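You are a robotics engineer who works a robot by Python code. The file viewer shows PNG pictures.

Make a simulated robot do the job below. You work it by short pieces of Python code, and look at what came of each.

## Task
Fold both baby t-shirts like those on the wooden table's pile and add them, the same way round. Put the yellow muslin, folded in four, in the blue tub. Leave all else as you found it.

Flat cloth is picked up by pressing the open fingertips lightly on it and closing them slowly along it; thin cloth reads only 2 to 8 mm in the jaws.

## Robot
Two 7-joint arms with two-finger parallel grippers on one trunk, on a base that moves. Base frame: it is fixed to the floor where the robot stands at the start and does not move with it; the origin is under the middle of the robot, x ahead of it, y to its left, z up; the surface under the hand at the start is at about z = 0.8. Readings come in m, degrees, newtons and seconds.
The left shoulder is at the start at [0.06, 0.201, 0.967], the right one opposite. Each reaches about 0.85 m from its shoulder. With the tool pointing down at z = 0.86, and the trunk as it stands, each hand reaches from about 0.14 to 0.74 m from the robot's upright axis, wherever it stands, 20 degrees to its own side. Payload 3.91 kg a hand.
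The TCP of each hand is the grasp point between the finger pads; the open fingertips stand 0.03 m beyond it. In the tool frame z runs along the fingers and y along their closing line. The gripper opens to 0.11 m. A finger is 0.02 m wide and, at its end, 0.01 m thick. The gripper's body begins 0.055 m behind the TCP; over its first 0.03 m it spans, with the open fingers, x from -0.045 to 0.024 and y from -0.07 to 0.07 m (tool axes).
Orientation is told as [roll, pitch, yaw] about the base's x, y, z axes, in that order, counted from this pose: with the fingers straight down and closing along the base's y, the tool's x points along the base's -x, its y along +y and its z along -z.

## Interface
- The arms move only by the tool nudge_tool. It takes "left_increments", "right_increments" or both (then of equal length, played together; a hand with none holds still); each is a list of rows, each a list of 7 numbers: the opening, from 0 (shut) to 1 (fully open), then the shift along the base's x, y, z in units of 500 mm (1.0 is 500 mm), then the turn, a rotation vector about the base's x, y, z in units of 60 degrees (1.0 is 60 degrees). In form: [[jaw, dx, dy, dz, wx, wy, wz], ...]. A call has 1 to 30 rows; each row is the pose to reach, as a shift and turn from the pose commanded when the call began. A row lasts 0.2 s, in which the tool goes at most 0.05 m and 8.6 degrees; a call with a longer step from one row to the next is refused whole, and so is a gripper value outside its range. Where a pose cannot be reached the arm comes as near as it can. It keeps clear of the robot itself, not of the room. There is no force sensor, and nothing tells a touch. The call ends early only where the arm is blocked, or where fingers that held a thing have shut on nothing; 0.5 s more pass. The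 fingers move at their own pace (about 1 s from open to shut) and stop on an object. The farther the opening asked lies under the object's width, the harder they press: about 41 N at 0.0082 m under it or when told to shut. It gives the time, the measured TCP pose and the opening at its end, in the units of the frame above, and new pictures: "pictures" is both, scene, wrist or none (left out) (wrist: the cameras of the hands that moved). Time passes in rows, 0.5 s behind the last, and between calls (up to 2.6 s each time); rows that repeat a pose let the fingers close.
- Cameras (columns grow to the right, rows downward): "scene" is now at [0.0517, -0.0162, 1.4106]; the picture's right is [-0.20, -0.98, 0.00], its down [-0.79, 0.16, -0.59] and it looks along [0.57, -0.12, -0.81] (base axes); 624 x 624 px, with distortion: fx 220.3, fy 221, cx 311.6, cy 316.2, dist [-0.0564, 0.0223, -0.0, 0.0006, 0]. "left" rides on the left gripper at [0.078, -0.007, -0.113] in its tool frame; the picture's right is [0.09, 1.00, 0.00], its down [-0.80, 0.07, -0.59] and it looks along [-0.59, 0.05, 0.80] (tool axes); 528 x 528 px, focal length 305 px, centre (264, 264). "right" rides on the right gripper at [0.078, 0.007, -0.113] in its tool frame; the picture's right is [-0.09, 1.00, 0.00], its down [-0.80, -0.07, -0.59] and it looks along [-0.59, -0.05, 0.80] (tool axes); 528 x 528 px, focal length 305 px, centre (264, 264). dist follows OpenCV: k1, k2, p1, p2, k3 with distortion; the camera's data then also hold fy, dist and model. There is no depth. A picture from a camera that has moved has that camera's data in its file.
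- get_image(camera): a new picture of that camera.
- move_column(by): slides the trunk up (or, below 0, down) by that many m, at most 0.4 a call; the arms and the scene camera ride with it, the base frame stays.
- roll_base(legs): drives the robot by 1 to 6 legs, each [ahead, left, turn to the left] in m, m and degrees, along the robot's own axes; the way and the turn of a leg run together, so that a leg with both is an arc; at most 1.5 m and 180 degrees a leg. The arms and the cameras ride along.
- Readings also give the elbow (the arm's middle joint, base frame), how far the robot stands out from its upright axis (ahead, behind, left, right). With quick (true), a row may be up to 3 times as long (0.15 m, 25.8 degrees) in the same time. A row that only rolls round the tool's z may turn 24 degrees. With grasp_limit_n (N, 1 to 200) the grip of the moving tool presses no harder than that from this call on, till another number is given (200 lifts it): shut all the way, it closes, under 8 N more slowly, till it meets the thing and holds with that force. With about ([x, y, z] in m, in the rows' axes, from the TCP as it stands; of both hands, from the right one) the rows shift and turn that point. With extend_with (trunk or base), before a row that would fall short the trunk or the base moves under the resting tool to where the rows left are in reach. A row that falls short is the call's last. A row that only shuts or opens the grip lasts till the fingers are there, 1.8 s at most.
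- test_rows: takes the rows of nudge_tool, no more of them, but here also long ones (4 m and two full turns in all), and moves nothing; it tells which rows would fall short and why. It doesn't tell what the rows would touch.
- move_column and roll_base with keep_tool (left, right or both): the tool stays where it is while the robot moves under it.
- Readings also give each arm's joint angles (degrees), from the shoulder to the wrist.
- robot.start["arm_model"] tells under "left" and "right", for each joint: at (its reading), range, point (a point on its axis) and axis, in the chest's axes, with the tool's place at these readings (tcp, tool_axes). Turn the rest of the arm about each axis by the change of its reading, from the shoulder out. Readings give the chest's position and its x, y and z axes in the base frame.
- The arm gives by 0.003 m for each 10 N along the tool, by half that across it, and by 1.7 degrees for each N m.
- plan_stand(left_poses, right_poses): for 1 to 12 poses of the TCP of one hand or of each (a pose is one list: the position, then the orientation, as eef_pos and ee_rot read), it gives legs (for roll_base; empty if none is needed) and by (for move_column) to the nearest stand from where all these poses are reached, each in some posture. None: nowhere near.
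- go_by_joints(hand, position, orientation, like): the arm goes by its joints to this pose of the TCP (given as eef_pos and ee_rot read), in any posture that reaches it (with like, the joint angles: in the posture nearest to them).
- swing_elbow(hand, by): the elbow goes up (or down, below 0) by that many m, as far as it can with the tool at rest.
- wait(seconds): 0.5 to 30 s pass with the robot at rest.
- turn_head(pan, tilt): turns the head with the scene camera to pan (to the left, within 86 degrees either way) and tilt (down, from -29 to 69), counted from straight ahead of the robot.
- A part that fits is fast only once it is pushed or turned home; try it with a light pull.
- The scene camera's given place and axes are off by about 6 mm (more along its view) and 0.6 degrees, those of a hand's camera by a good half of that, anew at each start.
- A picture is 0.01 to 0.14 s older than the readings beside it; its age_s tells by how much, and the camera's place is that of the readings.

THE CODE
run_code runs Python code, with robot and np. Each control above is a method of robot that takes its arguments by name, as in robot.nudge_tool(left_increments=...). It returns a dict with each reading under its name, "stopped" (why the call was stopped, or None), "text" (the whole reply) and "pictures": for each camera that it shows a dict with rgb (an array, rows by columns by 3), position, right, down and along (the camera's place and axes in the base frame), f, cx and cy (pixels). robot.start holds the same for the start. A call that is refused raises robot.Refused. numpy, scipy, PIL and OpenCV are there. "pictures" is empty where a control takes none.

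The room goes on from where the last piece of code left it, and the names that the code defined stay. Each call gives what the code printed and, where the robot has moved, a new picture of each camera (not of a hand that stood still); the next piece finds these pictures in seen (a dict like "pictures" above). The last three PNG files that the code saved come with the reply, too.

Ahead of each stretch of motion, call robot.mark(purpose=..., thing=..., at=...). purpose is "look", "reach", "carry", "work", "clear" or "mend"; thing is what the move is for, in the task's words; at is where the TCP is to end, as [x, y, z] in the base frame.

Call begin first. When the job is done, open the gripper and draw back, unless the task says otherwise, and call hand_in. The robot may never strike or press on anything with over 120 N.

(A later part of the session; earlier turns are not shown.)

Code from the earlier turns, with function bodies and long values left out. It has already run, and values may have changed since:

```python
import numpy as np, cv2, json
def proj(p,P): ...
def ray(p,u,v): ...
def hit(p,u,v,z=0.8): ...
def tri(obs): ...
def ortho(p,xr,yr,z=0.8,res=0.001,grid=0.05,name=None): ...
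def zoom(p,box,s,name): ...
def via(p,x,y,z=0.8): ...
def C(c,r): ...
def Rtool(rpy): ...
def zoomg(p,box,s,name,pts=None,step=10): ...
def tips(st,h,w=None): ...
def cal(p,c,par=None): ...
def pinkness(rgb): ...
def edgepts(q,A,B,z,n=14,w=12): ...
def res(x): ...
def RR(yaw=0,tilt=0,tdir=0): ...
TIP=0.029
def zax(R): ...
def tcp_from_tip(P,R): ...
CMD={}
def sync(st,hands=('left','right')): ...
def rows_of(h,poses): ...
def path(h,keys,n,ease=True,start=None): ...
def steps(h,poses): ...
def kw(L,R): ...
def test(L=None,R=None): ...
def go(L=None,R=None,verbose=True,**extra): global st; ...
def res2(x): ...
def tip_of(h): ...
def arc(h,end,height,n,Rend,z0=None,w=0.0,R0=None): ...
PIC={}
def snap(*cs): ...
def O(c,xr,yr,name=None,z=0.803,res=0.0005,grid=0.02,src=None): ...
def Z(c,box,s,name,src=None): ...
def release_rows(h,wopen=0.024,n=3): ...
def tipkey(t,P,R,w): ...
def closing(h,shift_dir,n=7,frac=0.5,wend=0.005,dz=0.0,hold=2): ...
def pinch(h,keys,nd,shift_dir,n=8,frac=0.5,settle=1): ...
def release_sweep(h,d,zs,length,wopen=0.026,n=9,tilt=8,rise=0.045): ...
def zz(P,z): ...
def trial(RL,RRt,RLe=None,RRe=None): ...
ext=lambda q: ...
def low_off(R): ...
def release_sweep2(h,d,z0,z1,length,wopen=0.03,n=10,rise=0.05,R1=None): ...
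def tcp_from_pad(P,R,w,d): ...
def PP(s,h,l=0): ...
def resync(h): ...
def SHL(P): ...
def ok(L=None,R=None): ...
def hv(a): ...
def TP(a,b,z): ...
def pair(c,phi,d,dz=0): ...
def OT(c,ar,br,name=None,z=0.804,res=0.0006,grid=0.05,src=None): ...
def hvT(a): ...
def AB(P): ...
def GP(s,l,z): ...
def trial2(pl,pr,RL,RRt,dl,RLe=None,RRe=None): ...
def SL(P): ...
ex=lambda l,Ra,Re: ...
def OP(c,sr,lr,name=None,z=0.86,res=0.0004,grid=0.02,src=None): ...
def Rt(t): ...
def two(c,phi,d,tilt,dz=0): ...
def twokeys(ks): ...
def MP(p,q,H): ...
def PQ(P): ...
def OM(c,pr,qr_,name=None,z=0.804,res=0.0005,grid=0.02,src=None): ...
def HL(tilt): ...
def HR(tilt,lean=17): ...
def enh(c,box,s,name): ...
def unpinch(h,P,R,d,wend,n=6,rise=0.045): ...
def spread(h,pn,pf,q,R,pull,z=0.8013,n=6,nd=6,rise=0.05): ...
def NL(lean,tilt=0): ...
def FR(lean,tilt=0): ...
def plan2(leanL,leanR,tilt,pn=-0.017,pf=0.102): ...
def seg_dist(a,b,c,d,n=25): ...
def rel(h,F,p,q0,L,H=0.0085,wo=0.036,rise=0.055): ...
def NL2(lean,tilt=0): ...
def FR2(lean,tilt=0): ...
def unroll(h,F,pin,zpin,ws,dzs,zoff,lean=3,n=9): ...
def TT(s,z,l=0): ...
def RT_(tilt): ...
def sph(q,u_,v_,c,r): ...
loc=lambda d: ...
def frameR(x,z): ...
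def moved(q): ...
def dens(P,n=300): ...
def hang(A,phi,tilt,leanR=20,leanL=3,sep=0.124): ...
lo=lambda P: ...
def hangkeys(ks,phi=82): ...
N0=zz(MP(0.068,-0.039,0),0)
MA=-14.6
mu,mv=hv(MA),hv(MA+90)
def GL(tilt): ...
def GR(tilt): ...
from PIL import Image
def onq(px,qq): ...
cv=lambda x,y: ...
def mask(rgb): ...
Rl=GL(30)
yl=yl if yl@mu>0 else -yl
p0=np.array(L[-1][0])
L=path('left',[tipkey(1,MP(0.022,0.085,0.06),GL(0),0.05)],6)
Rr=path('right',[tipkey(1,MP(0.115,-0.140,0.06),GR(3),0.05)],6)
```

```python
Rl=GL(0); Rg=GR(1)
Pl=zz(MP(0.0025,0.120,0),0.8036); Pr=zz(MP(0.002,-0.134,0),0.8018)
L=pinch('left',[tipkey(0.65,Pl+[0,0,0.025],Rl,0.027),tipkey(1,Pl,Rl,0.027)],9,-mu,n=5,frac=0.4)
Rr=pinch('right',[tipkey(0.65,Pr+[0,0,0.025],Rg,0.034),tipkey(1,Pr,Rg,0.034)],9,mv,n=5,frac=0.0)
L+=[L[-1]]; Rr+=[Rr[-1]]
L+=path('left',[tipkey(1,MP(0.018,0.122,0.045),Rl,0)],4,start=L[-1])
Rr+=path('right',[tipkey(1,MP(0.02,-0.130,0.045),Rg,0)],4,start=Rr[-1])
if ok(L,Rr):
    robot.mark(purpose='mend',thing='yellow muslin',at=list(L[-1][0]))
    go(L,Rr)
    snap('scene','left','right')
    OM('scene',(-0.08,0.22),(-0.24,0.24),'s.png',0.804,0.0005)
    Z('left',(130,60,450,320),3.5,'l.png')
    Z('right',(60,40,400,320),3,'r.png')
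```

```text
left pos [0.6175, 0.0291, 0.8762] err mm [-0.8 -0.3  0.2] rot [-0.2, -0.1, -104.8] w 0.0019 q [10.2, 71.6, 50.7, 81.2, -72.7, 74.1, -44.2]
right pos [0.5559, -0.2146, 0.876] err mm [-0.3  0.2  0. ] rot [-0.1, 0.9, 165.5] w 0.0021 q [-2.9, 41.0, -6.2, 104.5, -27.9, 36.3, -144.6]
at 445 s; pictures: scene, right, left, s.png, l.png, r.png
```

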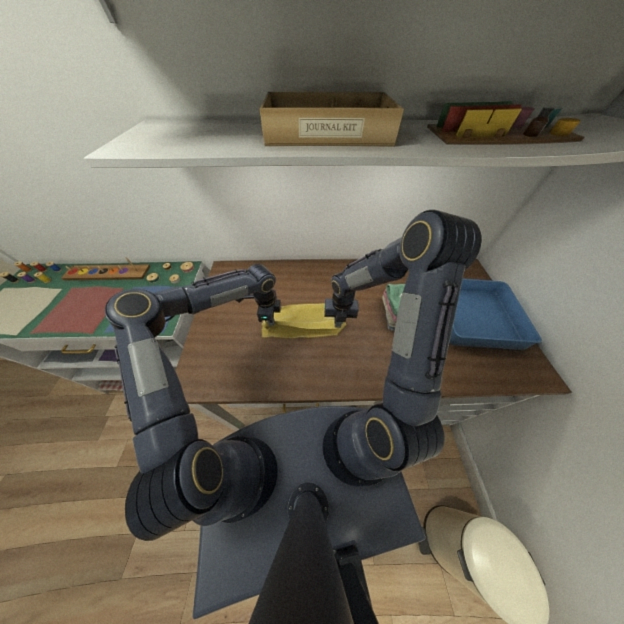

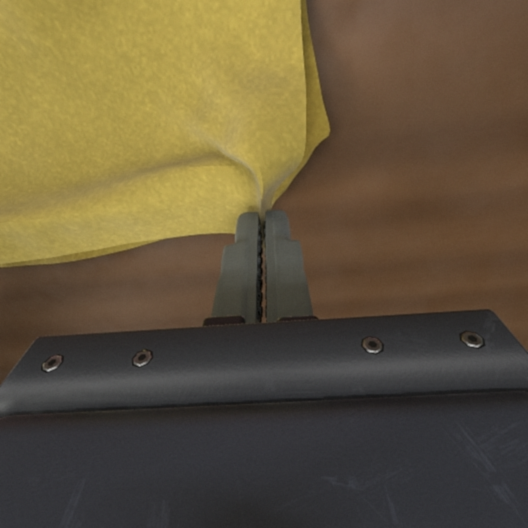

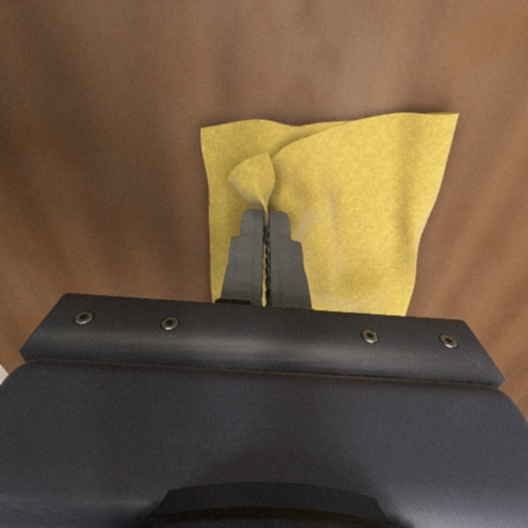

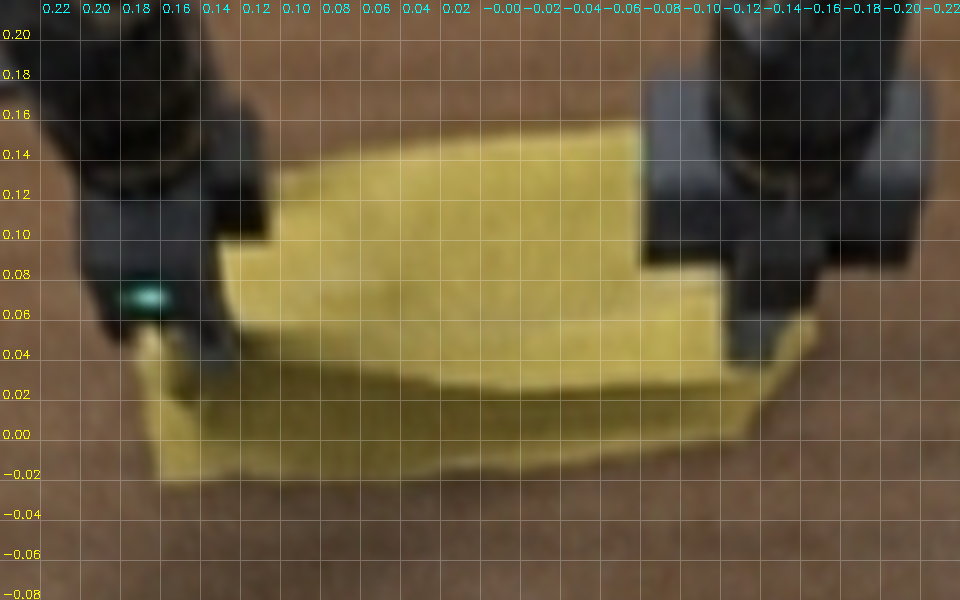

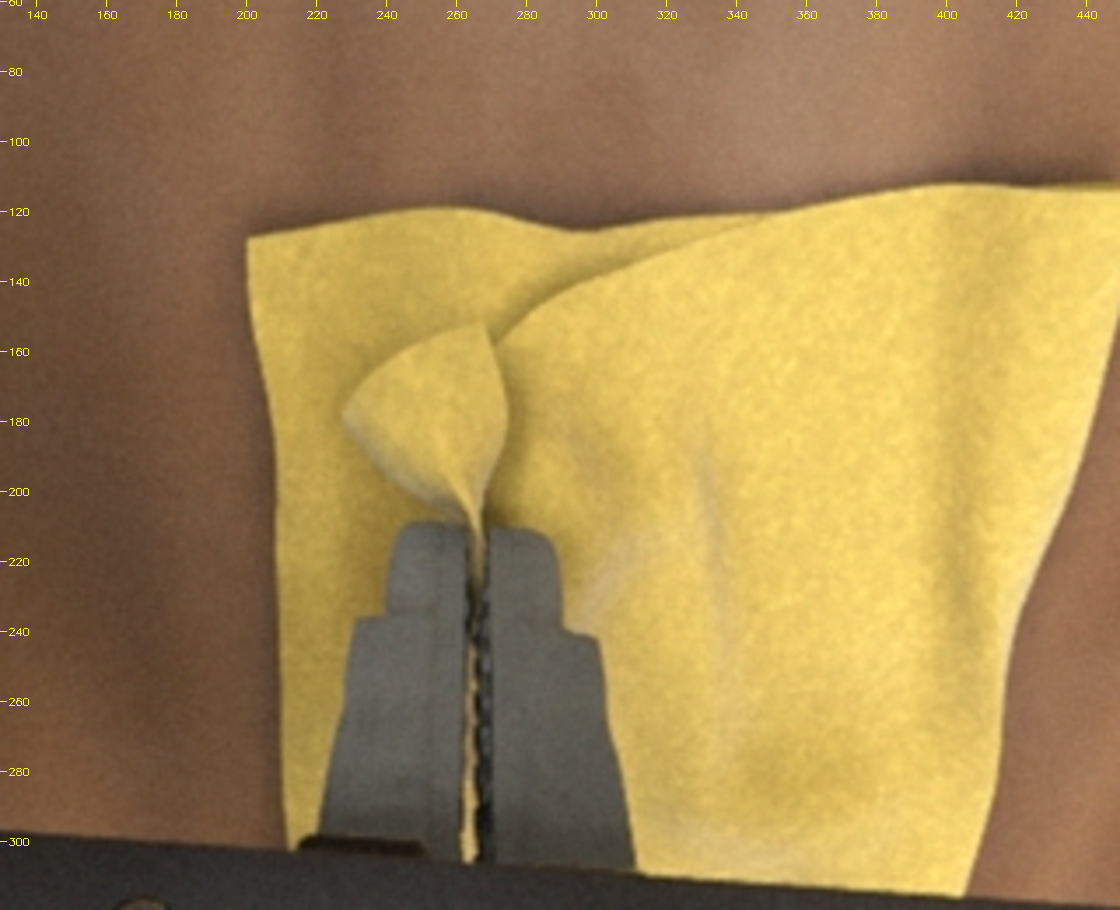

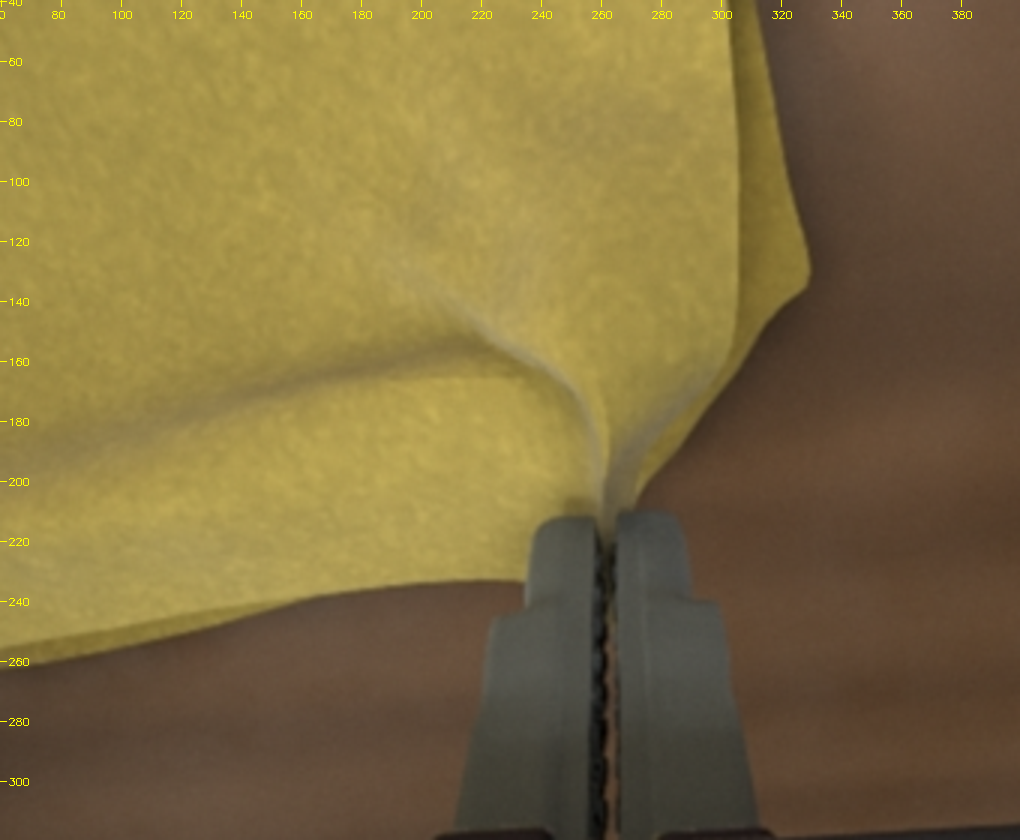

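```python
Rl=GL(2); Rg=GR(3)
L=path('left',[tipkey(0.5,MP(0.075,0.128,0.048),Rl,0),tipkey(1,MP(0.130,0.132,0.008),Rl,0)],9)
Rr=path('right',[tipkey(0.5,MP(0.085,-0.126,0.06),Rg,0),tipkey(1,MP(0.150,-0.120,0.04),Rg,0)],9)
p0=np.array(L[-1][0])
L+=[(p0+mu*w_/2*0.6,Rl,w_) for w_ in (0.008,0.016,0.02,0.02)]
L+=path('left',[tipkey(1,MP(0.10,0.10,0.05),GL(0),0.02)],5,start=L[-1])
Rr+=[Rr[-1]]*(len(L)-len(Rr))
if ok(L,Rr):
    robot.mark(purpose='mend',thing='yellow muslin',at=list(L[-1][0]))
    go(L,Rr)
    snap('scene','left','right')
    OM('scene',(-0.08,0.25),(-0.24,0.24),'s.png',0.804,0.0005)
    OM('left',(-0.04,0.2),(0.02,0.22),'l.png',0.805,0.00022)
    Z('right',(0,40,400,320),2.5,'r.png')
```

```text
left pos [0.6907, -0.0129, 0.8818] err mm [-1.4 -0.4  0.8] rot [0.1, 0.0, -104.8] w 0.0199 q [-0.1, 80.2, 50.9, 55.3, -71.7, 80.1, -55.8]
right pos [0.6829, -0.2378, 0.8712] err mm [-0.7 -0.2  0.2] rot [0.2, 3.1, 165.5] w 0.0021 q [1.8, 54.5, -3.1, 74.2, -24.3, 49.4, -154.1]
at 449 s; pictures: scene, right, left, s.png, l.png, r.png
```

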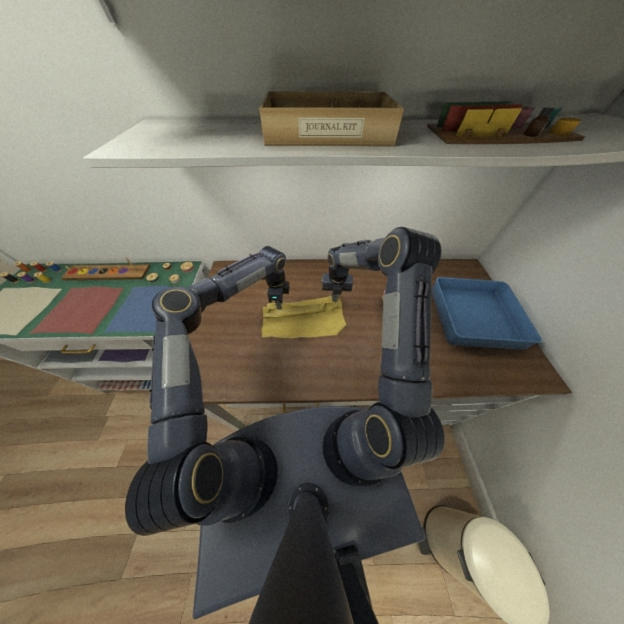

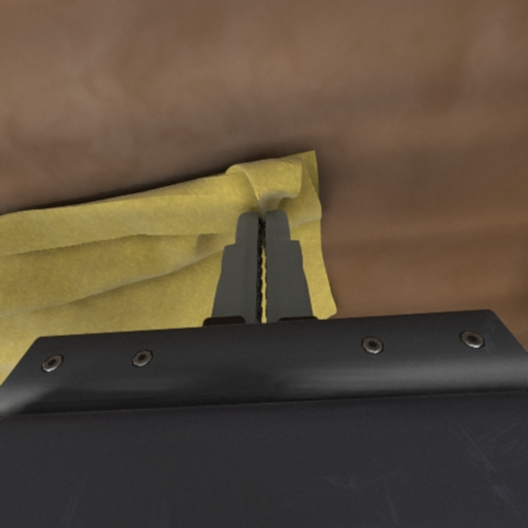

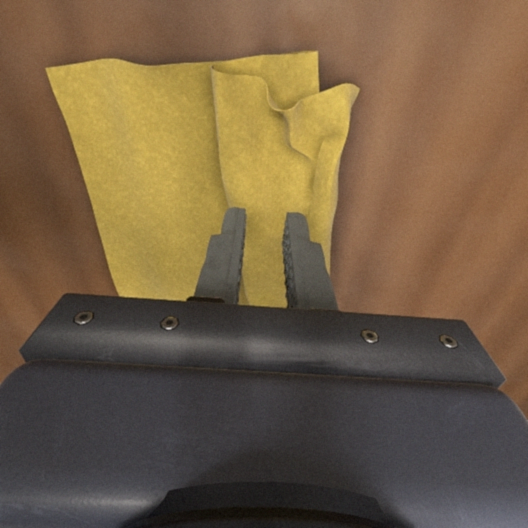

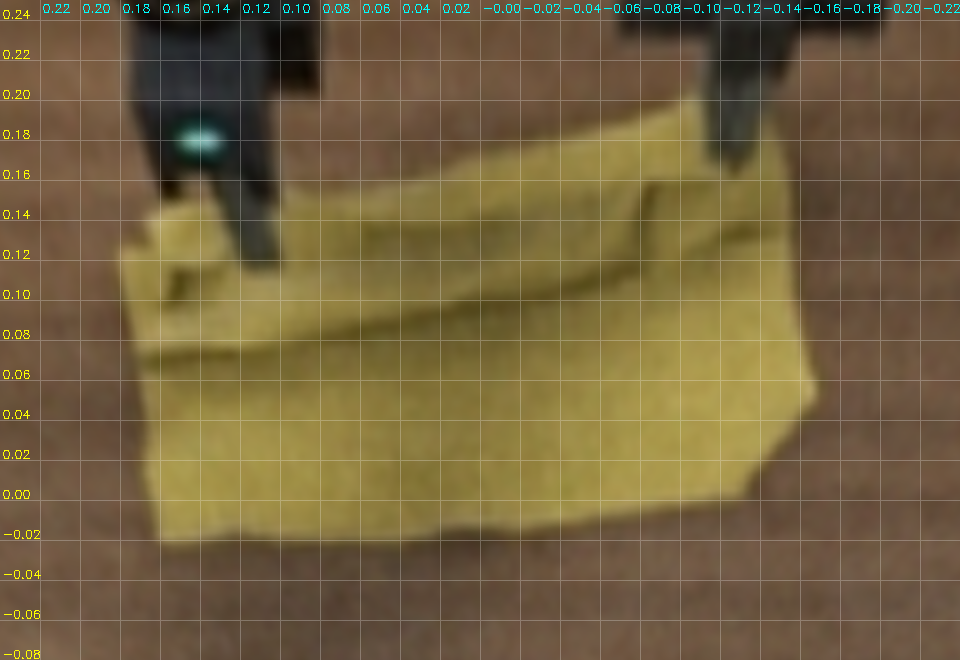

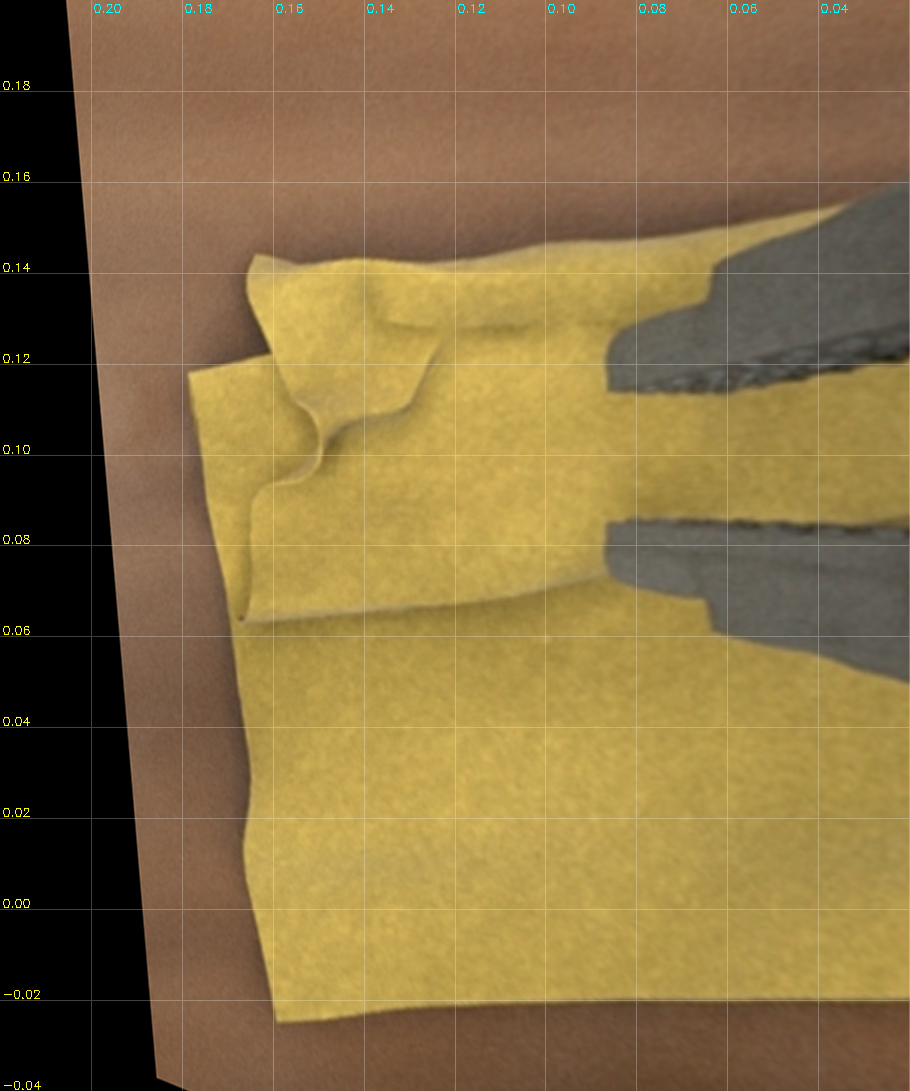

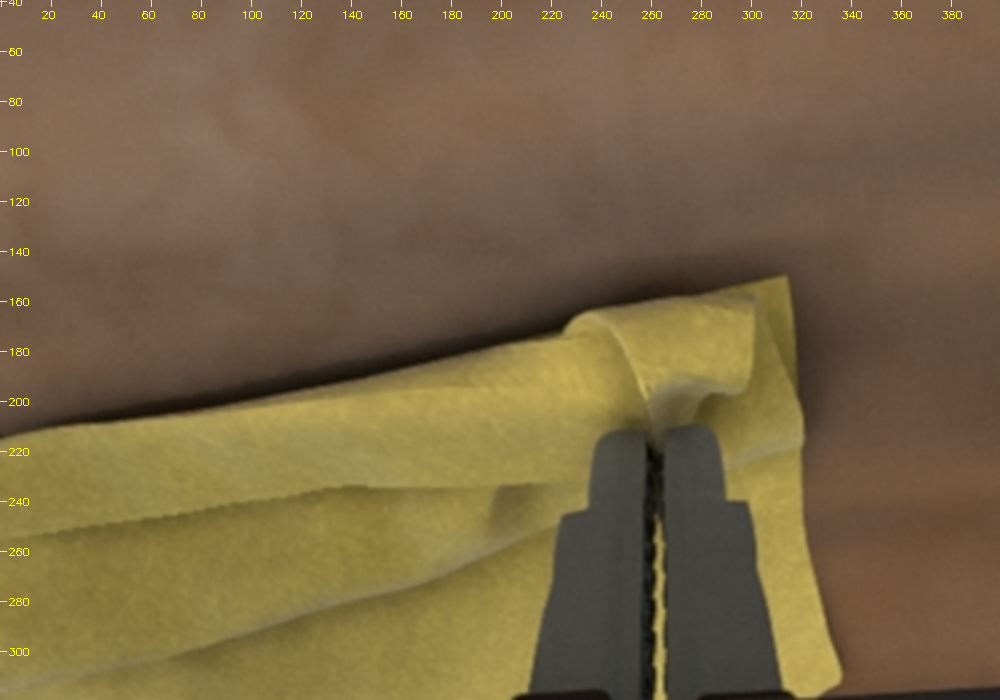

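```python
def sweep(h,Rb,pin,d,zpin,ws,dzs,n=10,nd=7,rise=0.055,up=0.022,lift=True):
    d=np.array(d,float); ang=np.degrees(np.arctan2(d[1],d[0]))
    def pose(w_,dz,u_=0):
        R=RR(0,np.degrees(np.arcsin(dz/w_)),ang)*Rb
        return (tcp_from_pad(zz(pin,zpin+low_off(Rb)+u_),R,w_,d),R,w_)
    rows=path(h,[(0.6,)+pose(ws[0],dzs[0],up),(1,)+pose(ws[0],dzs[0])],nd); rows+=[rows[-1]]
    rows+=[pose(w_,np.interp(w_,ws,dzs)) for w_ in np.linspace(ws[0],ws[-1],n+1)[1:]]
    rows+=[rows[-1]]*2
    if lift: rows+=path(h,[(1,)+pose(ws[-1],dzs[-1],rise)],4,start=rows[-1])
    return rows
L=sweep('left',GL(0),MP(0.075,0.146,0),mu,0.8030,[0.012,0.03,0.05,0.07,0.108],[0.0003,0.0007,0.0003,-0.0008,-0.0012],lift=False)
L+=path('left',[tipkey(0.35,tip_of('left')*0+L[-1][0]+TIP*zax(L[-1][1])+[0,0,0.022],GL(0),0.108),tipkey(1,MP(0.135,0.112,0.05),GL(1),0.07)],5,start=L[-1])
if ok(L,None):
    robot.mark(purpose='mend',thing='yellow muslin',at=list(L[-6][0]))
    go(L,None)
    snap('scene','left','right')
    OM('scene',(-0.08,0.25),(-0.24,0.24),'s.png',0.804,0.0005)
    OM('left',(-0.02,0.24),(0.02,0.22),'l.png',0.804,0.00022)
```

```text
left pos [0.7278, -0.0098, 0.8817] err mm [-0.7 -0.2  0.7] rot [0.9, 0.1, -104.8] w 0.0697 q [-3.4, 83.7, 51.1, 42.3, -71.9, 81.9, -63.6]
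at 455 s; pictures: scene, left, s.png, l.png
```

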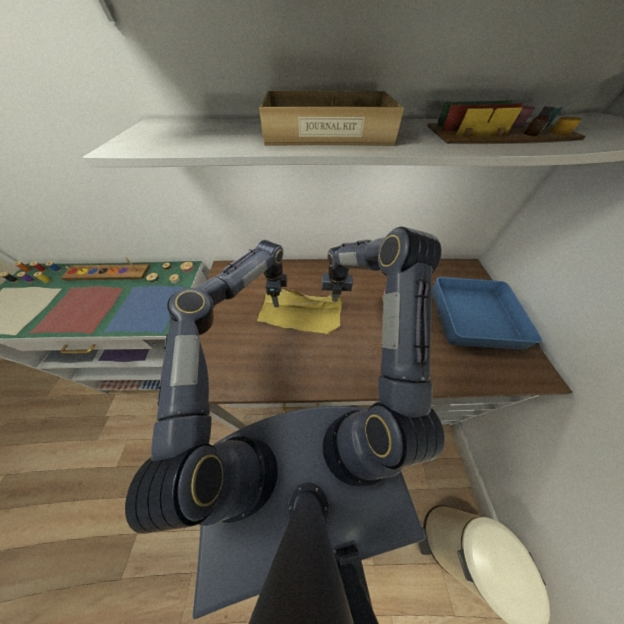

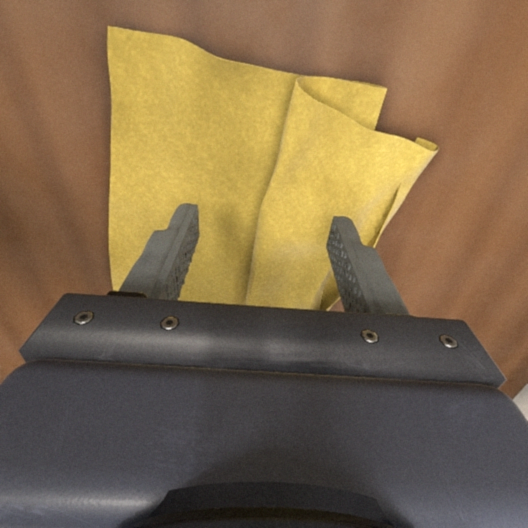

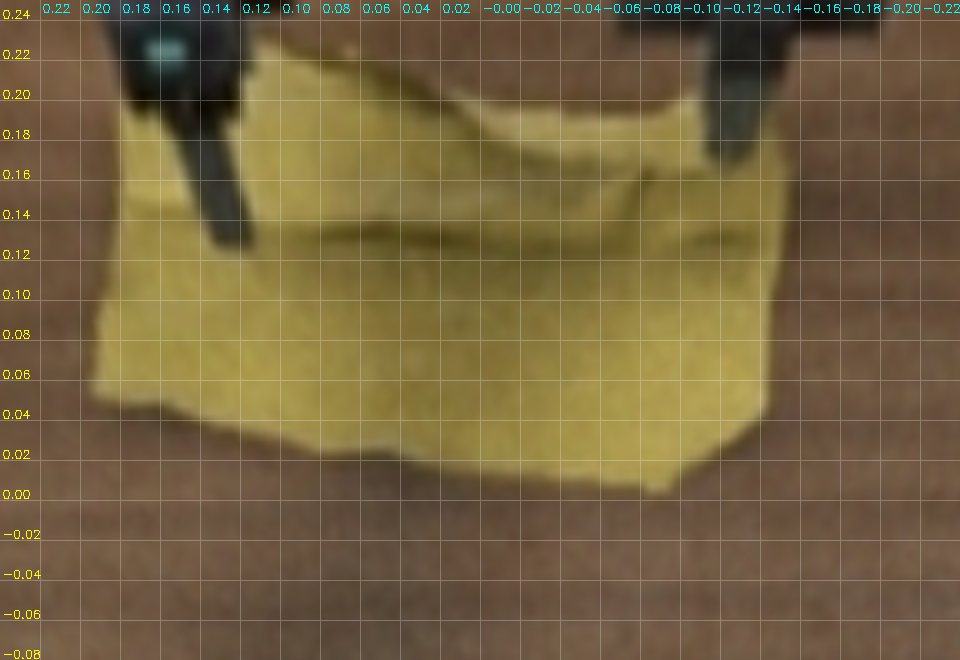

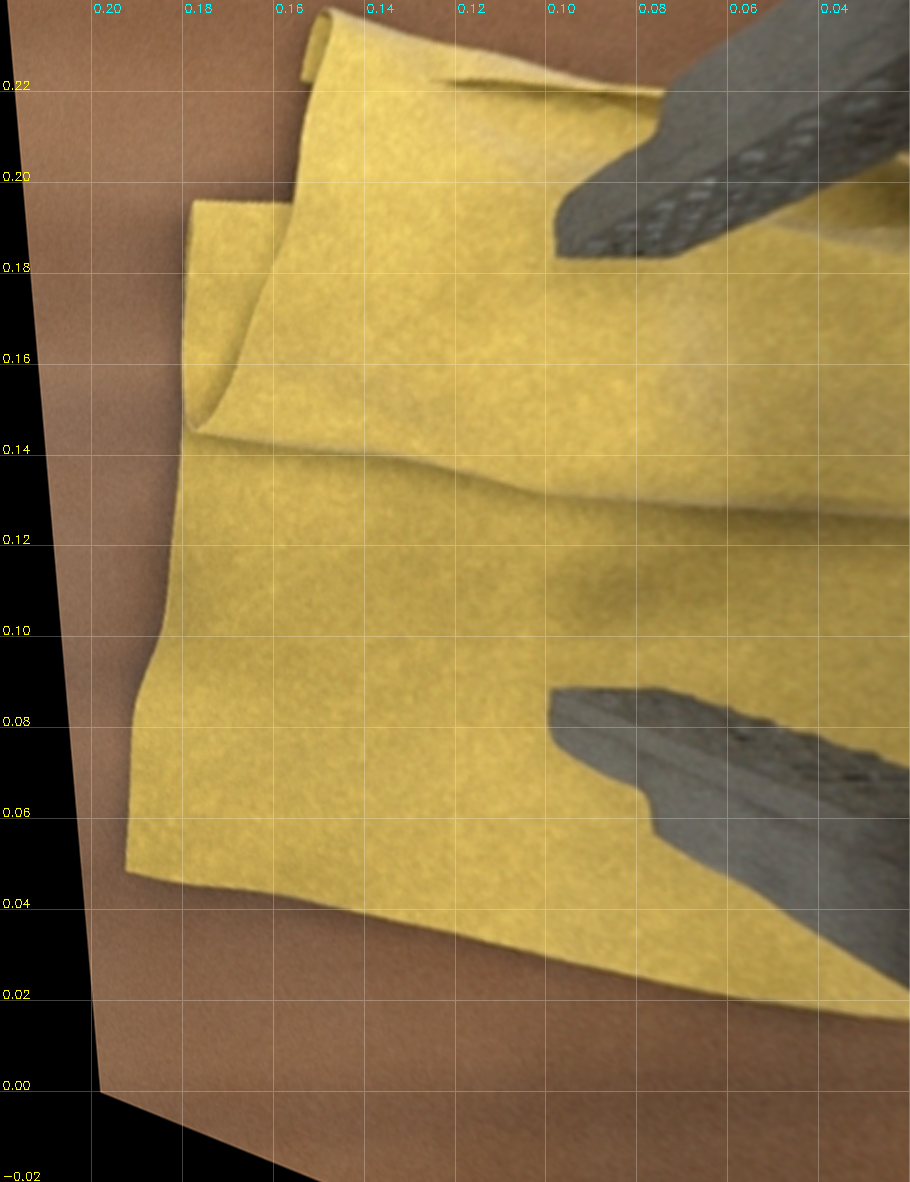

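```python
R0=RR(0,0.9,MA-8)*RR(MA-90-8); R1=RR(0,0.9,MA+3)*RR(MA-90+3)
P0=zz(MP(0.112,0.150,0),0.8017); P1=zz(MP(0.028,0.138,0),0.8017)
L=path('left',[tipkey(0.6,P0+[0,0,0.022],R0,0.10),tipkey(1,P0,R0,0.10)],6); L+=[L[-1]]
L+=path('left',[tipkey(1,P1,R1,0.10)],9,start=L[-1]); L+=[L[-1]]
L+=path('left',[tipkey(0.35,P1+[0,0,0.025],R1,0.10),tipkey(1,MP(0.125,0.10,0.055),GL(0),0.05)],7,start=L[-1])
if ok(L,None):
    robot.mark(purpose='mend',thing='yellow muslin',at=list(L[-8][0]))
    go(L,None)
    snap('scene','left','right')
    OM('scene',(-0.08,0.25),(-0.24,0.24),'s.png',0.804,0.0005)
    OM('left',(-0.05,0.2),(0.02,0.22),'l.png',0.804,0.00022)
    Z('left',(240,30,420,230),5,'r.png')
```

```text
left pos [0.7148, -0.0192, 0.8857] err mm [-1.5 -0.4 -0.3] rot [-0.1, -0.2, -104.5] w 0.0496 q [-3.8, 82.9, 50.7, 44.8, -70.6, 82.4, -61.2]
at 460 s; pictures: scene, left, s.png, l.png, r.png
```

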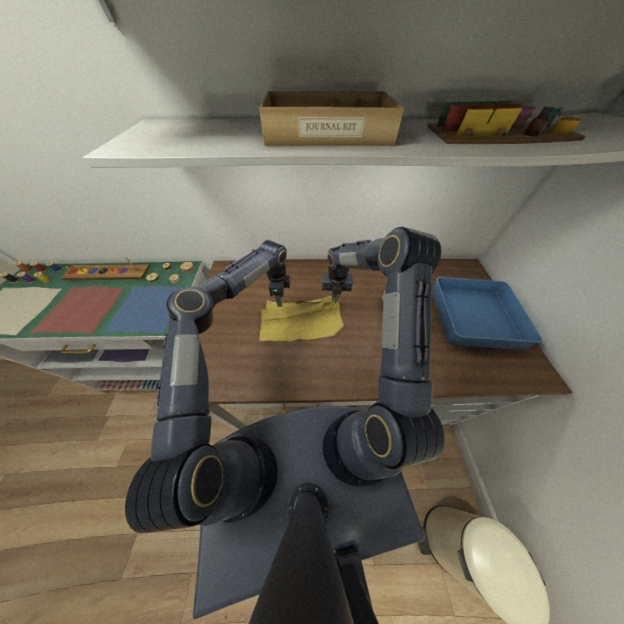

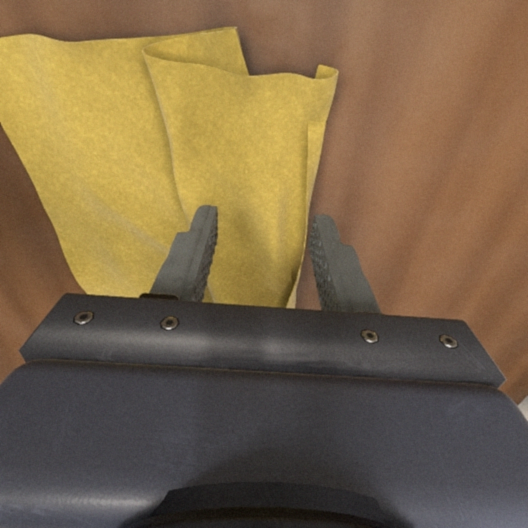

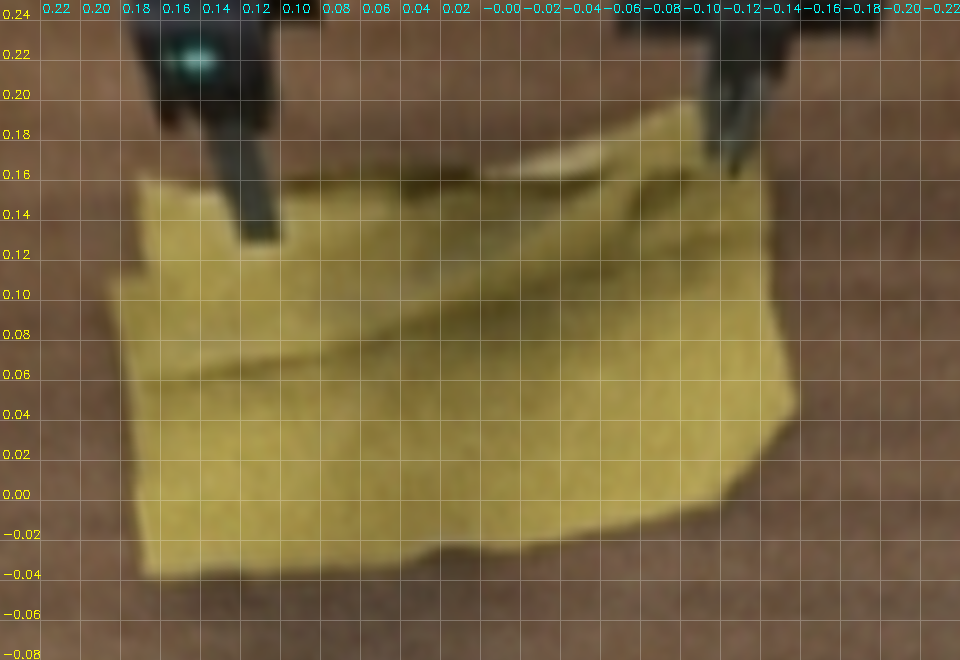

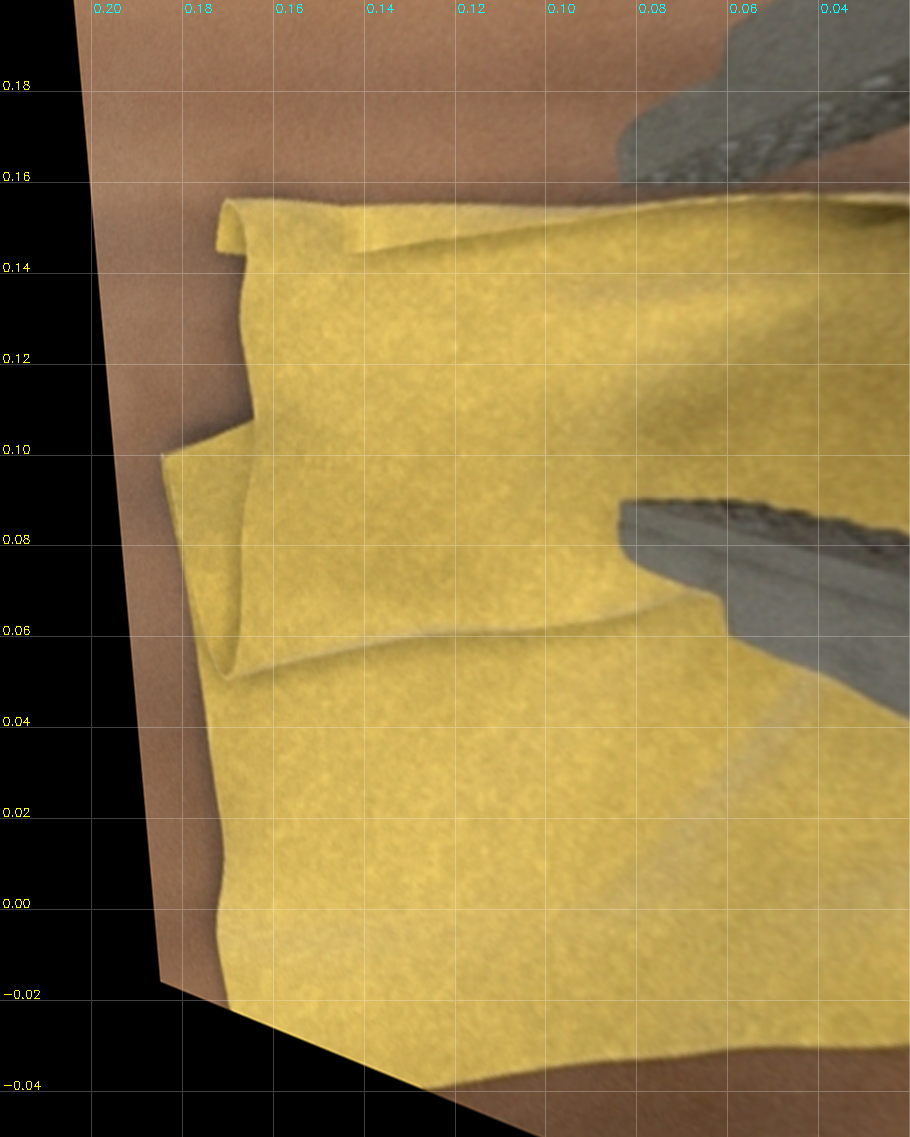

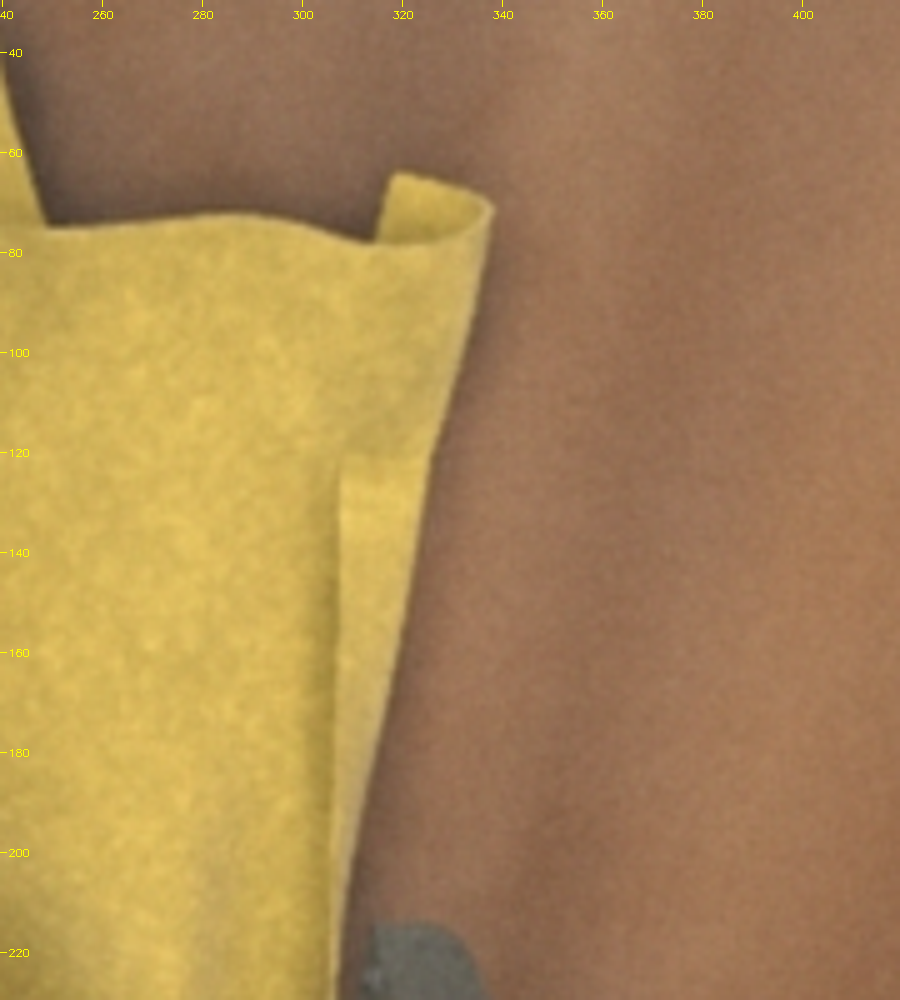

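```python
Rl=GL(-0.5); Pl=zz(MP(0.150,0.155,0),0.8003)
L=pinch('left',[tipkey(0.6,Pl+[0,0,0.022],Rl,0.028),tipkey(1,Pl,Rl,0.028)],7,-mu,n=5,frac=0.2); L+=[L[-1]]
Rr=[(CMD['right']['p'],CMD['right']['R'],0.0)]*len(L)
N0_old,MA_old=N0.copy(),MA
N0n=MP(-0.022,0,0).copy(); N0n[2]=N0[2]; MAn=MA+7.5
def MPn(p,q,H): P=N0n+p*hv(MAn)+q*hv(MAn+90); P[2]=0.802+H; return P
GLn=lambda t: RR(0,t,MAn)*RR(MAn-90); GRn=lambda t: RR(0,t,MAn)*RR(MAn+180)
L+=path('left',[tipkey(0.45,MPn(0.20,0.143,0.05),GLn(9),0),tipkey(1,MPn(0.243,0.152,0.082),GLn(18),0)],8,start=L[-1])
Rr+=path('right',[tipkey(0.45,MPn(0.185,-0.131,0.07),GRn(5),0),tipkey(1,MPn(0.240,-0.124,0.092),GRn(9),0)],8,start=Rr[-1])
print([round(float(np.linalg.norm((a[0]+TIP*zax(a[1]))-(b[0]+TIP*zax(b[1])))),3) for a,b in zip(L,Rr)][-10:])
if ok(L,Rr):
    robot.mark(purpose='mend',thing='yellow muslin',at=list(L[-1][0]))
    go(L,Rr)
    N0=N0n; MA=MAn; mu=hv(MA); mv=hv(MA+90)
    print(MP(0.1,0.1,0),MPn(0.1,0.1,0))
    snap('scene','left','right')
    OM('scene',(-0.08,0.35),(-0.24,0.24),'s.png',0.804,0.0005)
    Image.fromarray(PIC['left']['rgb']).resize((792,792),Image.BICUBIC).save('l.png')
    Image.fromarray(PIC['right']['rgb']).resize((792,792),Image.LANCZOS).save('r.png')
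```

```text
[0.278, 0.278, 0.277, 0.276, 0.275, 0.275, 0.276, 0.276, 0.276, 0.276]
left pos [0.7989, 0.0431, 0.9117] err mm [-1.  -0.3  0.1] rot [17.8, -0.1, -97.1] w 0.0017 q [1.8, 78.2, 48.5, 45.2, -76.9, 67.2, -58.5]
right pos [0.7671, -0.2308, 0.9226] err mm [-0.1 -0.1 -0. ] rot [0.1, 9.0, 172.8] w 0.0021 q [1.1, 60.1, 0.8, 52.9, -25.3, 59.5, -163.7]
[0.6605 0.0083 0.802 ] [0.6605 0.0083 0.802 ]
at 466 s; pictures: scene, right, left, s.png, l.png, r.png
```

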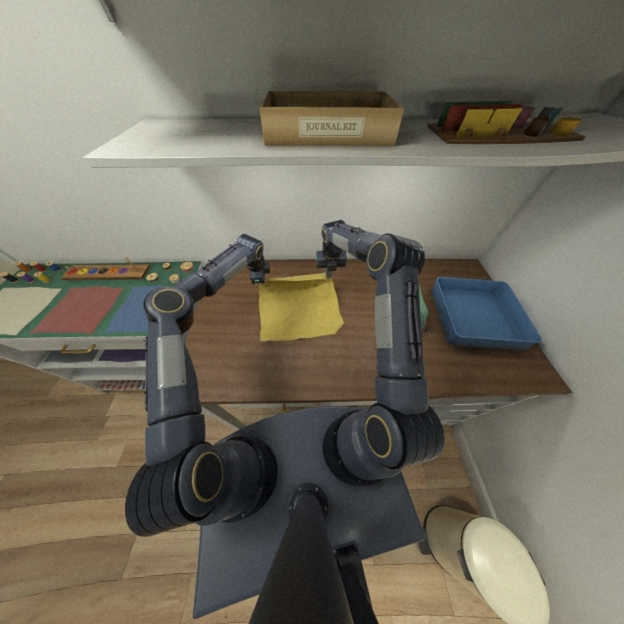

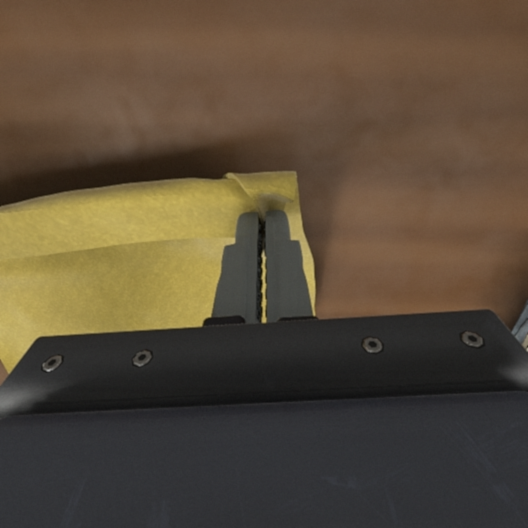

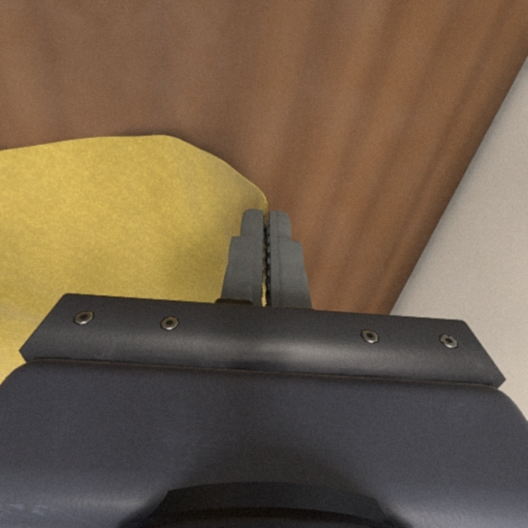

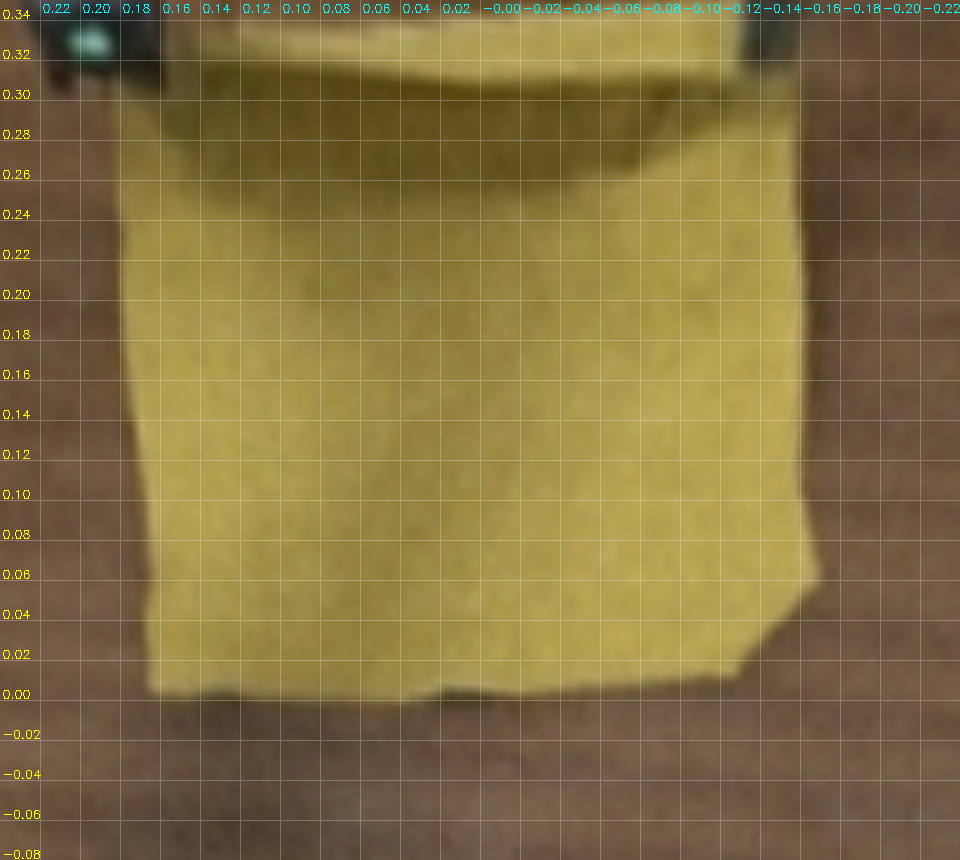

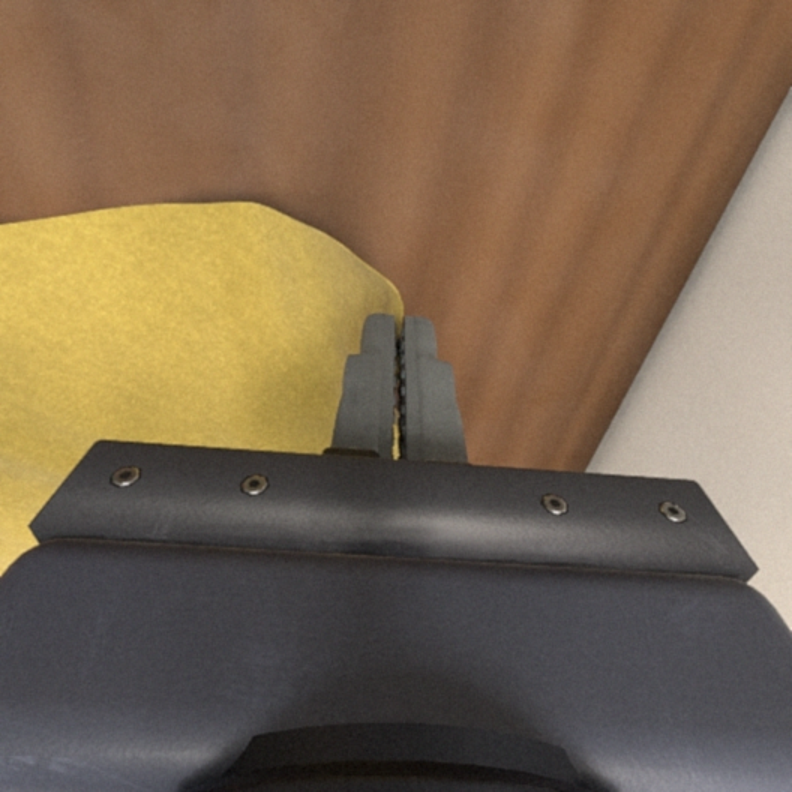

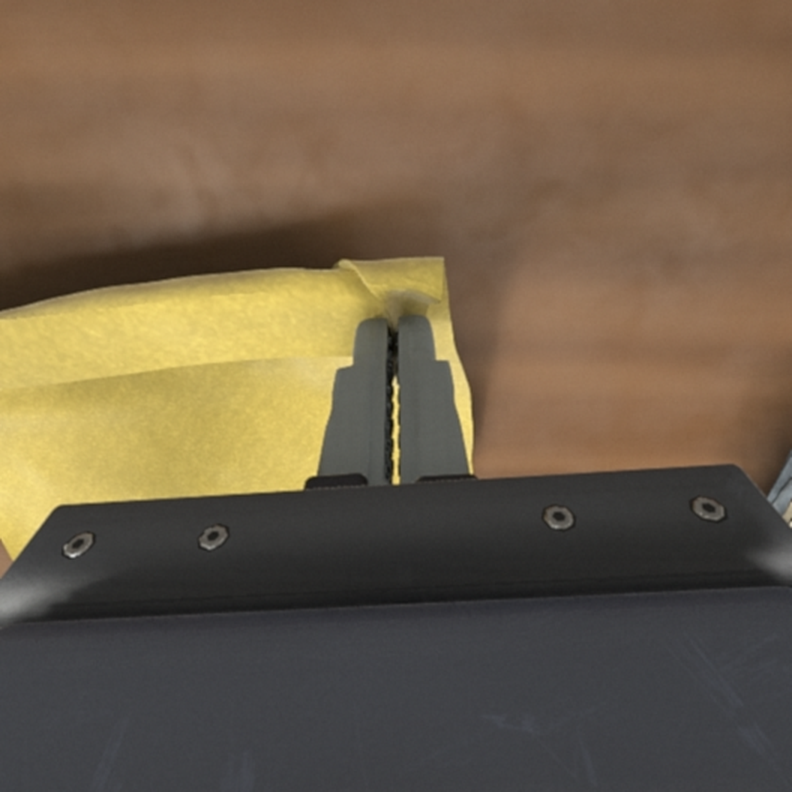

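```python
L=path('left',[tipkey(0.4,MP(0.158,0.153,0.092),GL(22),0),tipkey(0.75,MP(0.078,0.153,0.055),GL(26),0),tipkey(1,MP(0.037,0.153,0.012),GL(28),0)],15)
Rr=path('right',[tipkey(0.4,MP(0.155,-0.126,0.102),GR(6),0),tipkey(0.75,MP(0.064,-0.126,0.062),GR(3),0),tipkey(1,MP(0.021,-0.126,0.014),GR(2),0)],15)
if ok(L,Rr):
    robot.mark(purpose='work',thing='yellow muslin',at=list(L[-1][0]))
    go(L,Rr)
    snap('scene','left','right')
    OM('scene',(-0.06,0.22),(-0.24,0.24),'s.png',0.804,0.0005)
    OM('left',(-0.04,0.2),(0.0,0.24),'l.png',0.804,0.0004)
    OM('right',(-0.04,0.14),(-0.22,0.05),'r.png',0.804,0.0004)
```

```text
left pos [0.5899, 0.0703, 0.8405] err mm [-1.1 -0.1  0.9] rot [27.7, -0.2, -97.0] w 0.0017 q [17.0, 63.5, 39.5, 111.5, -115.1, 51.6, 2.3]
right pos [0.5522, -0.2056, 0.8455] err mm [-0.9  0.4  0.5] rot [-0.2, 1.8, 172.8] w 0.0021 q [-2.6, 45.1, -6.3, 105.7, -31.7, 30.5, -147.4]
at 469 s; pictures: scene, right, left, s.png, l.png, r.png
```

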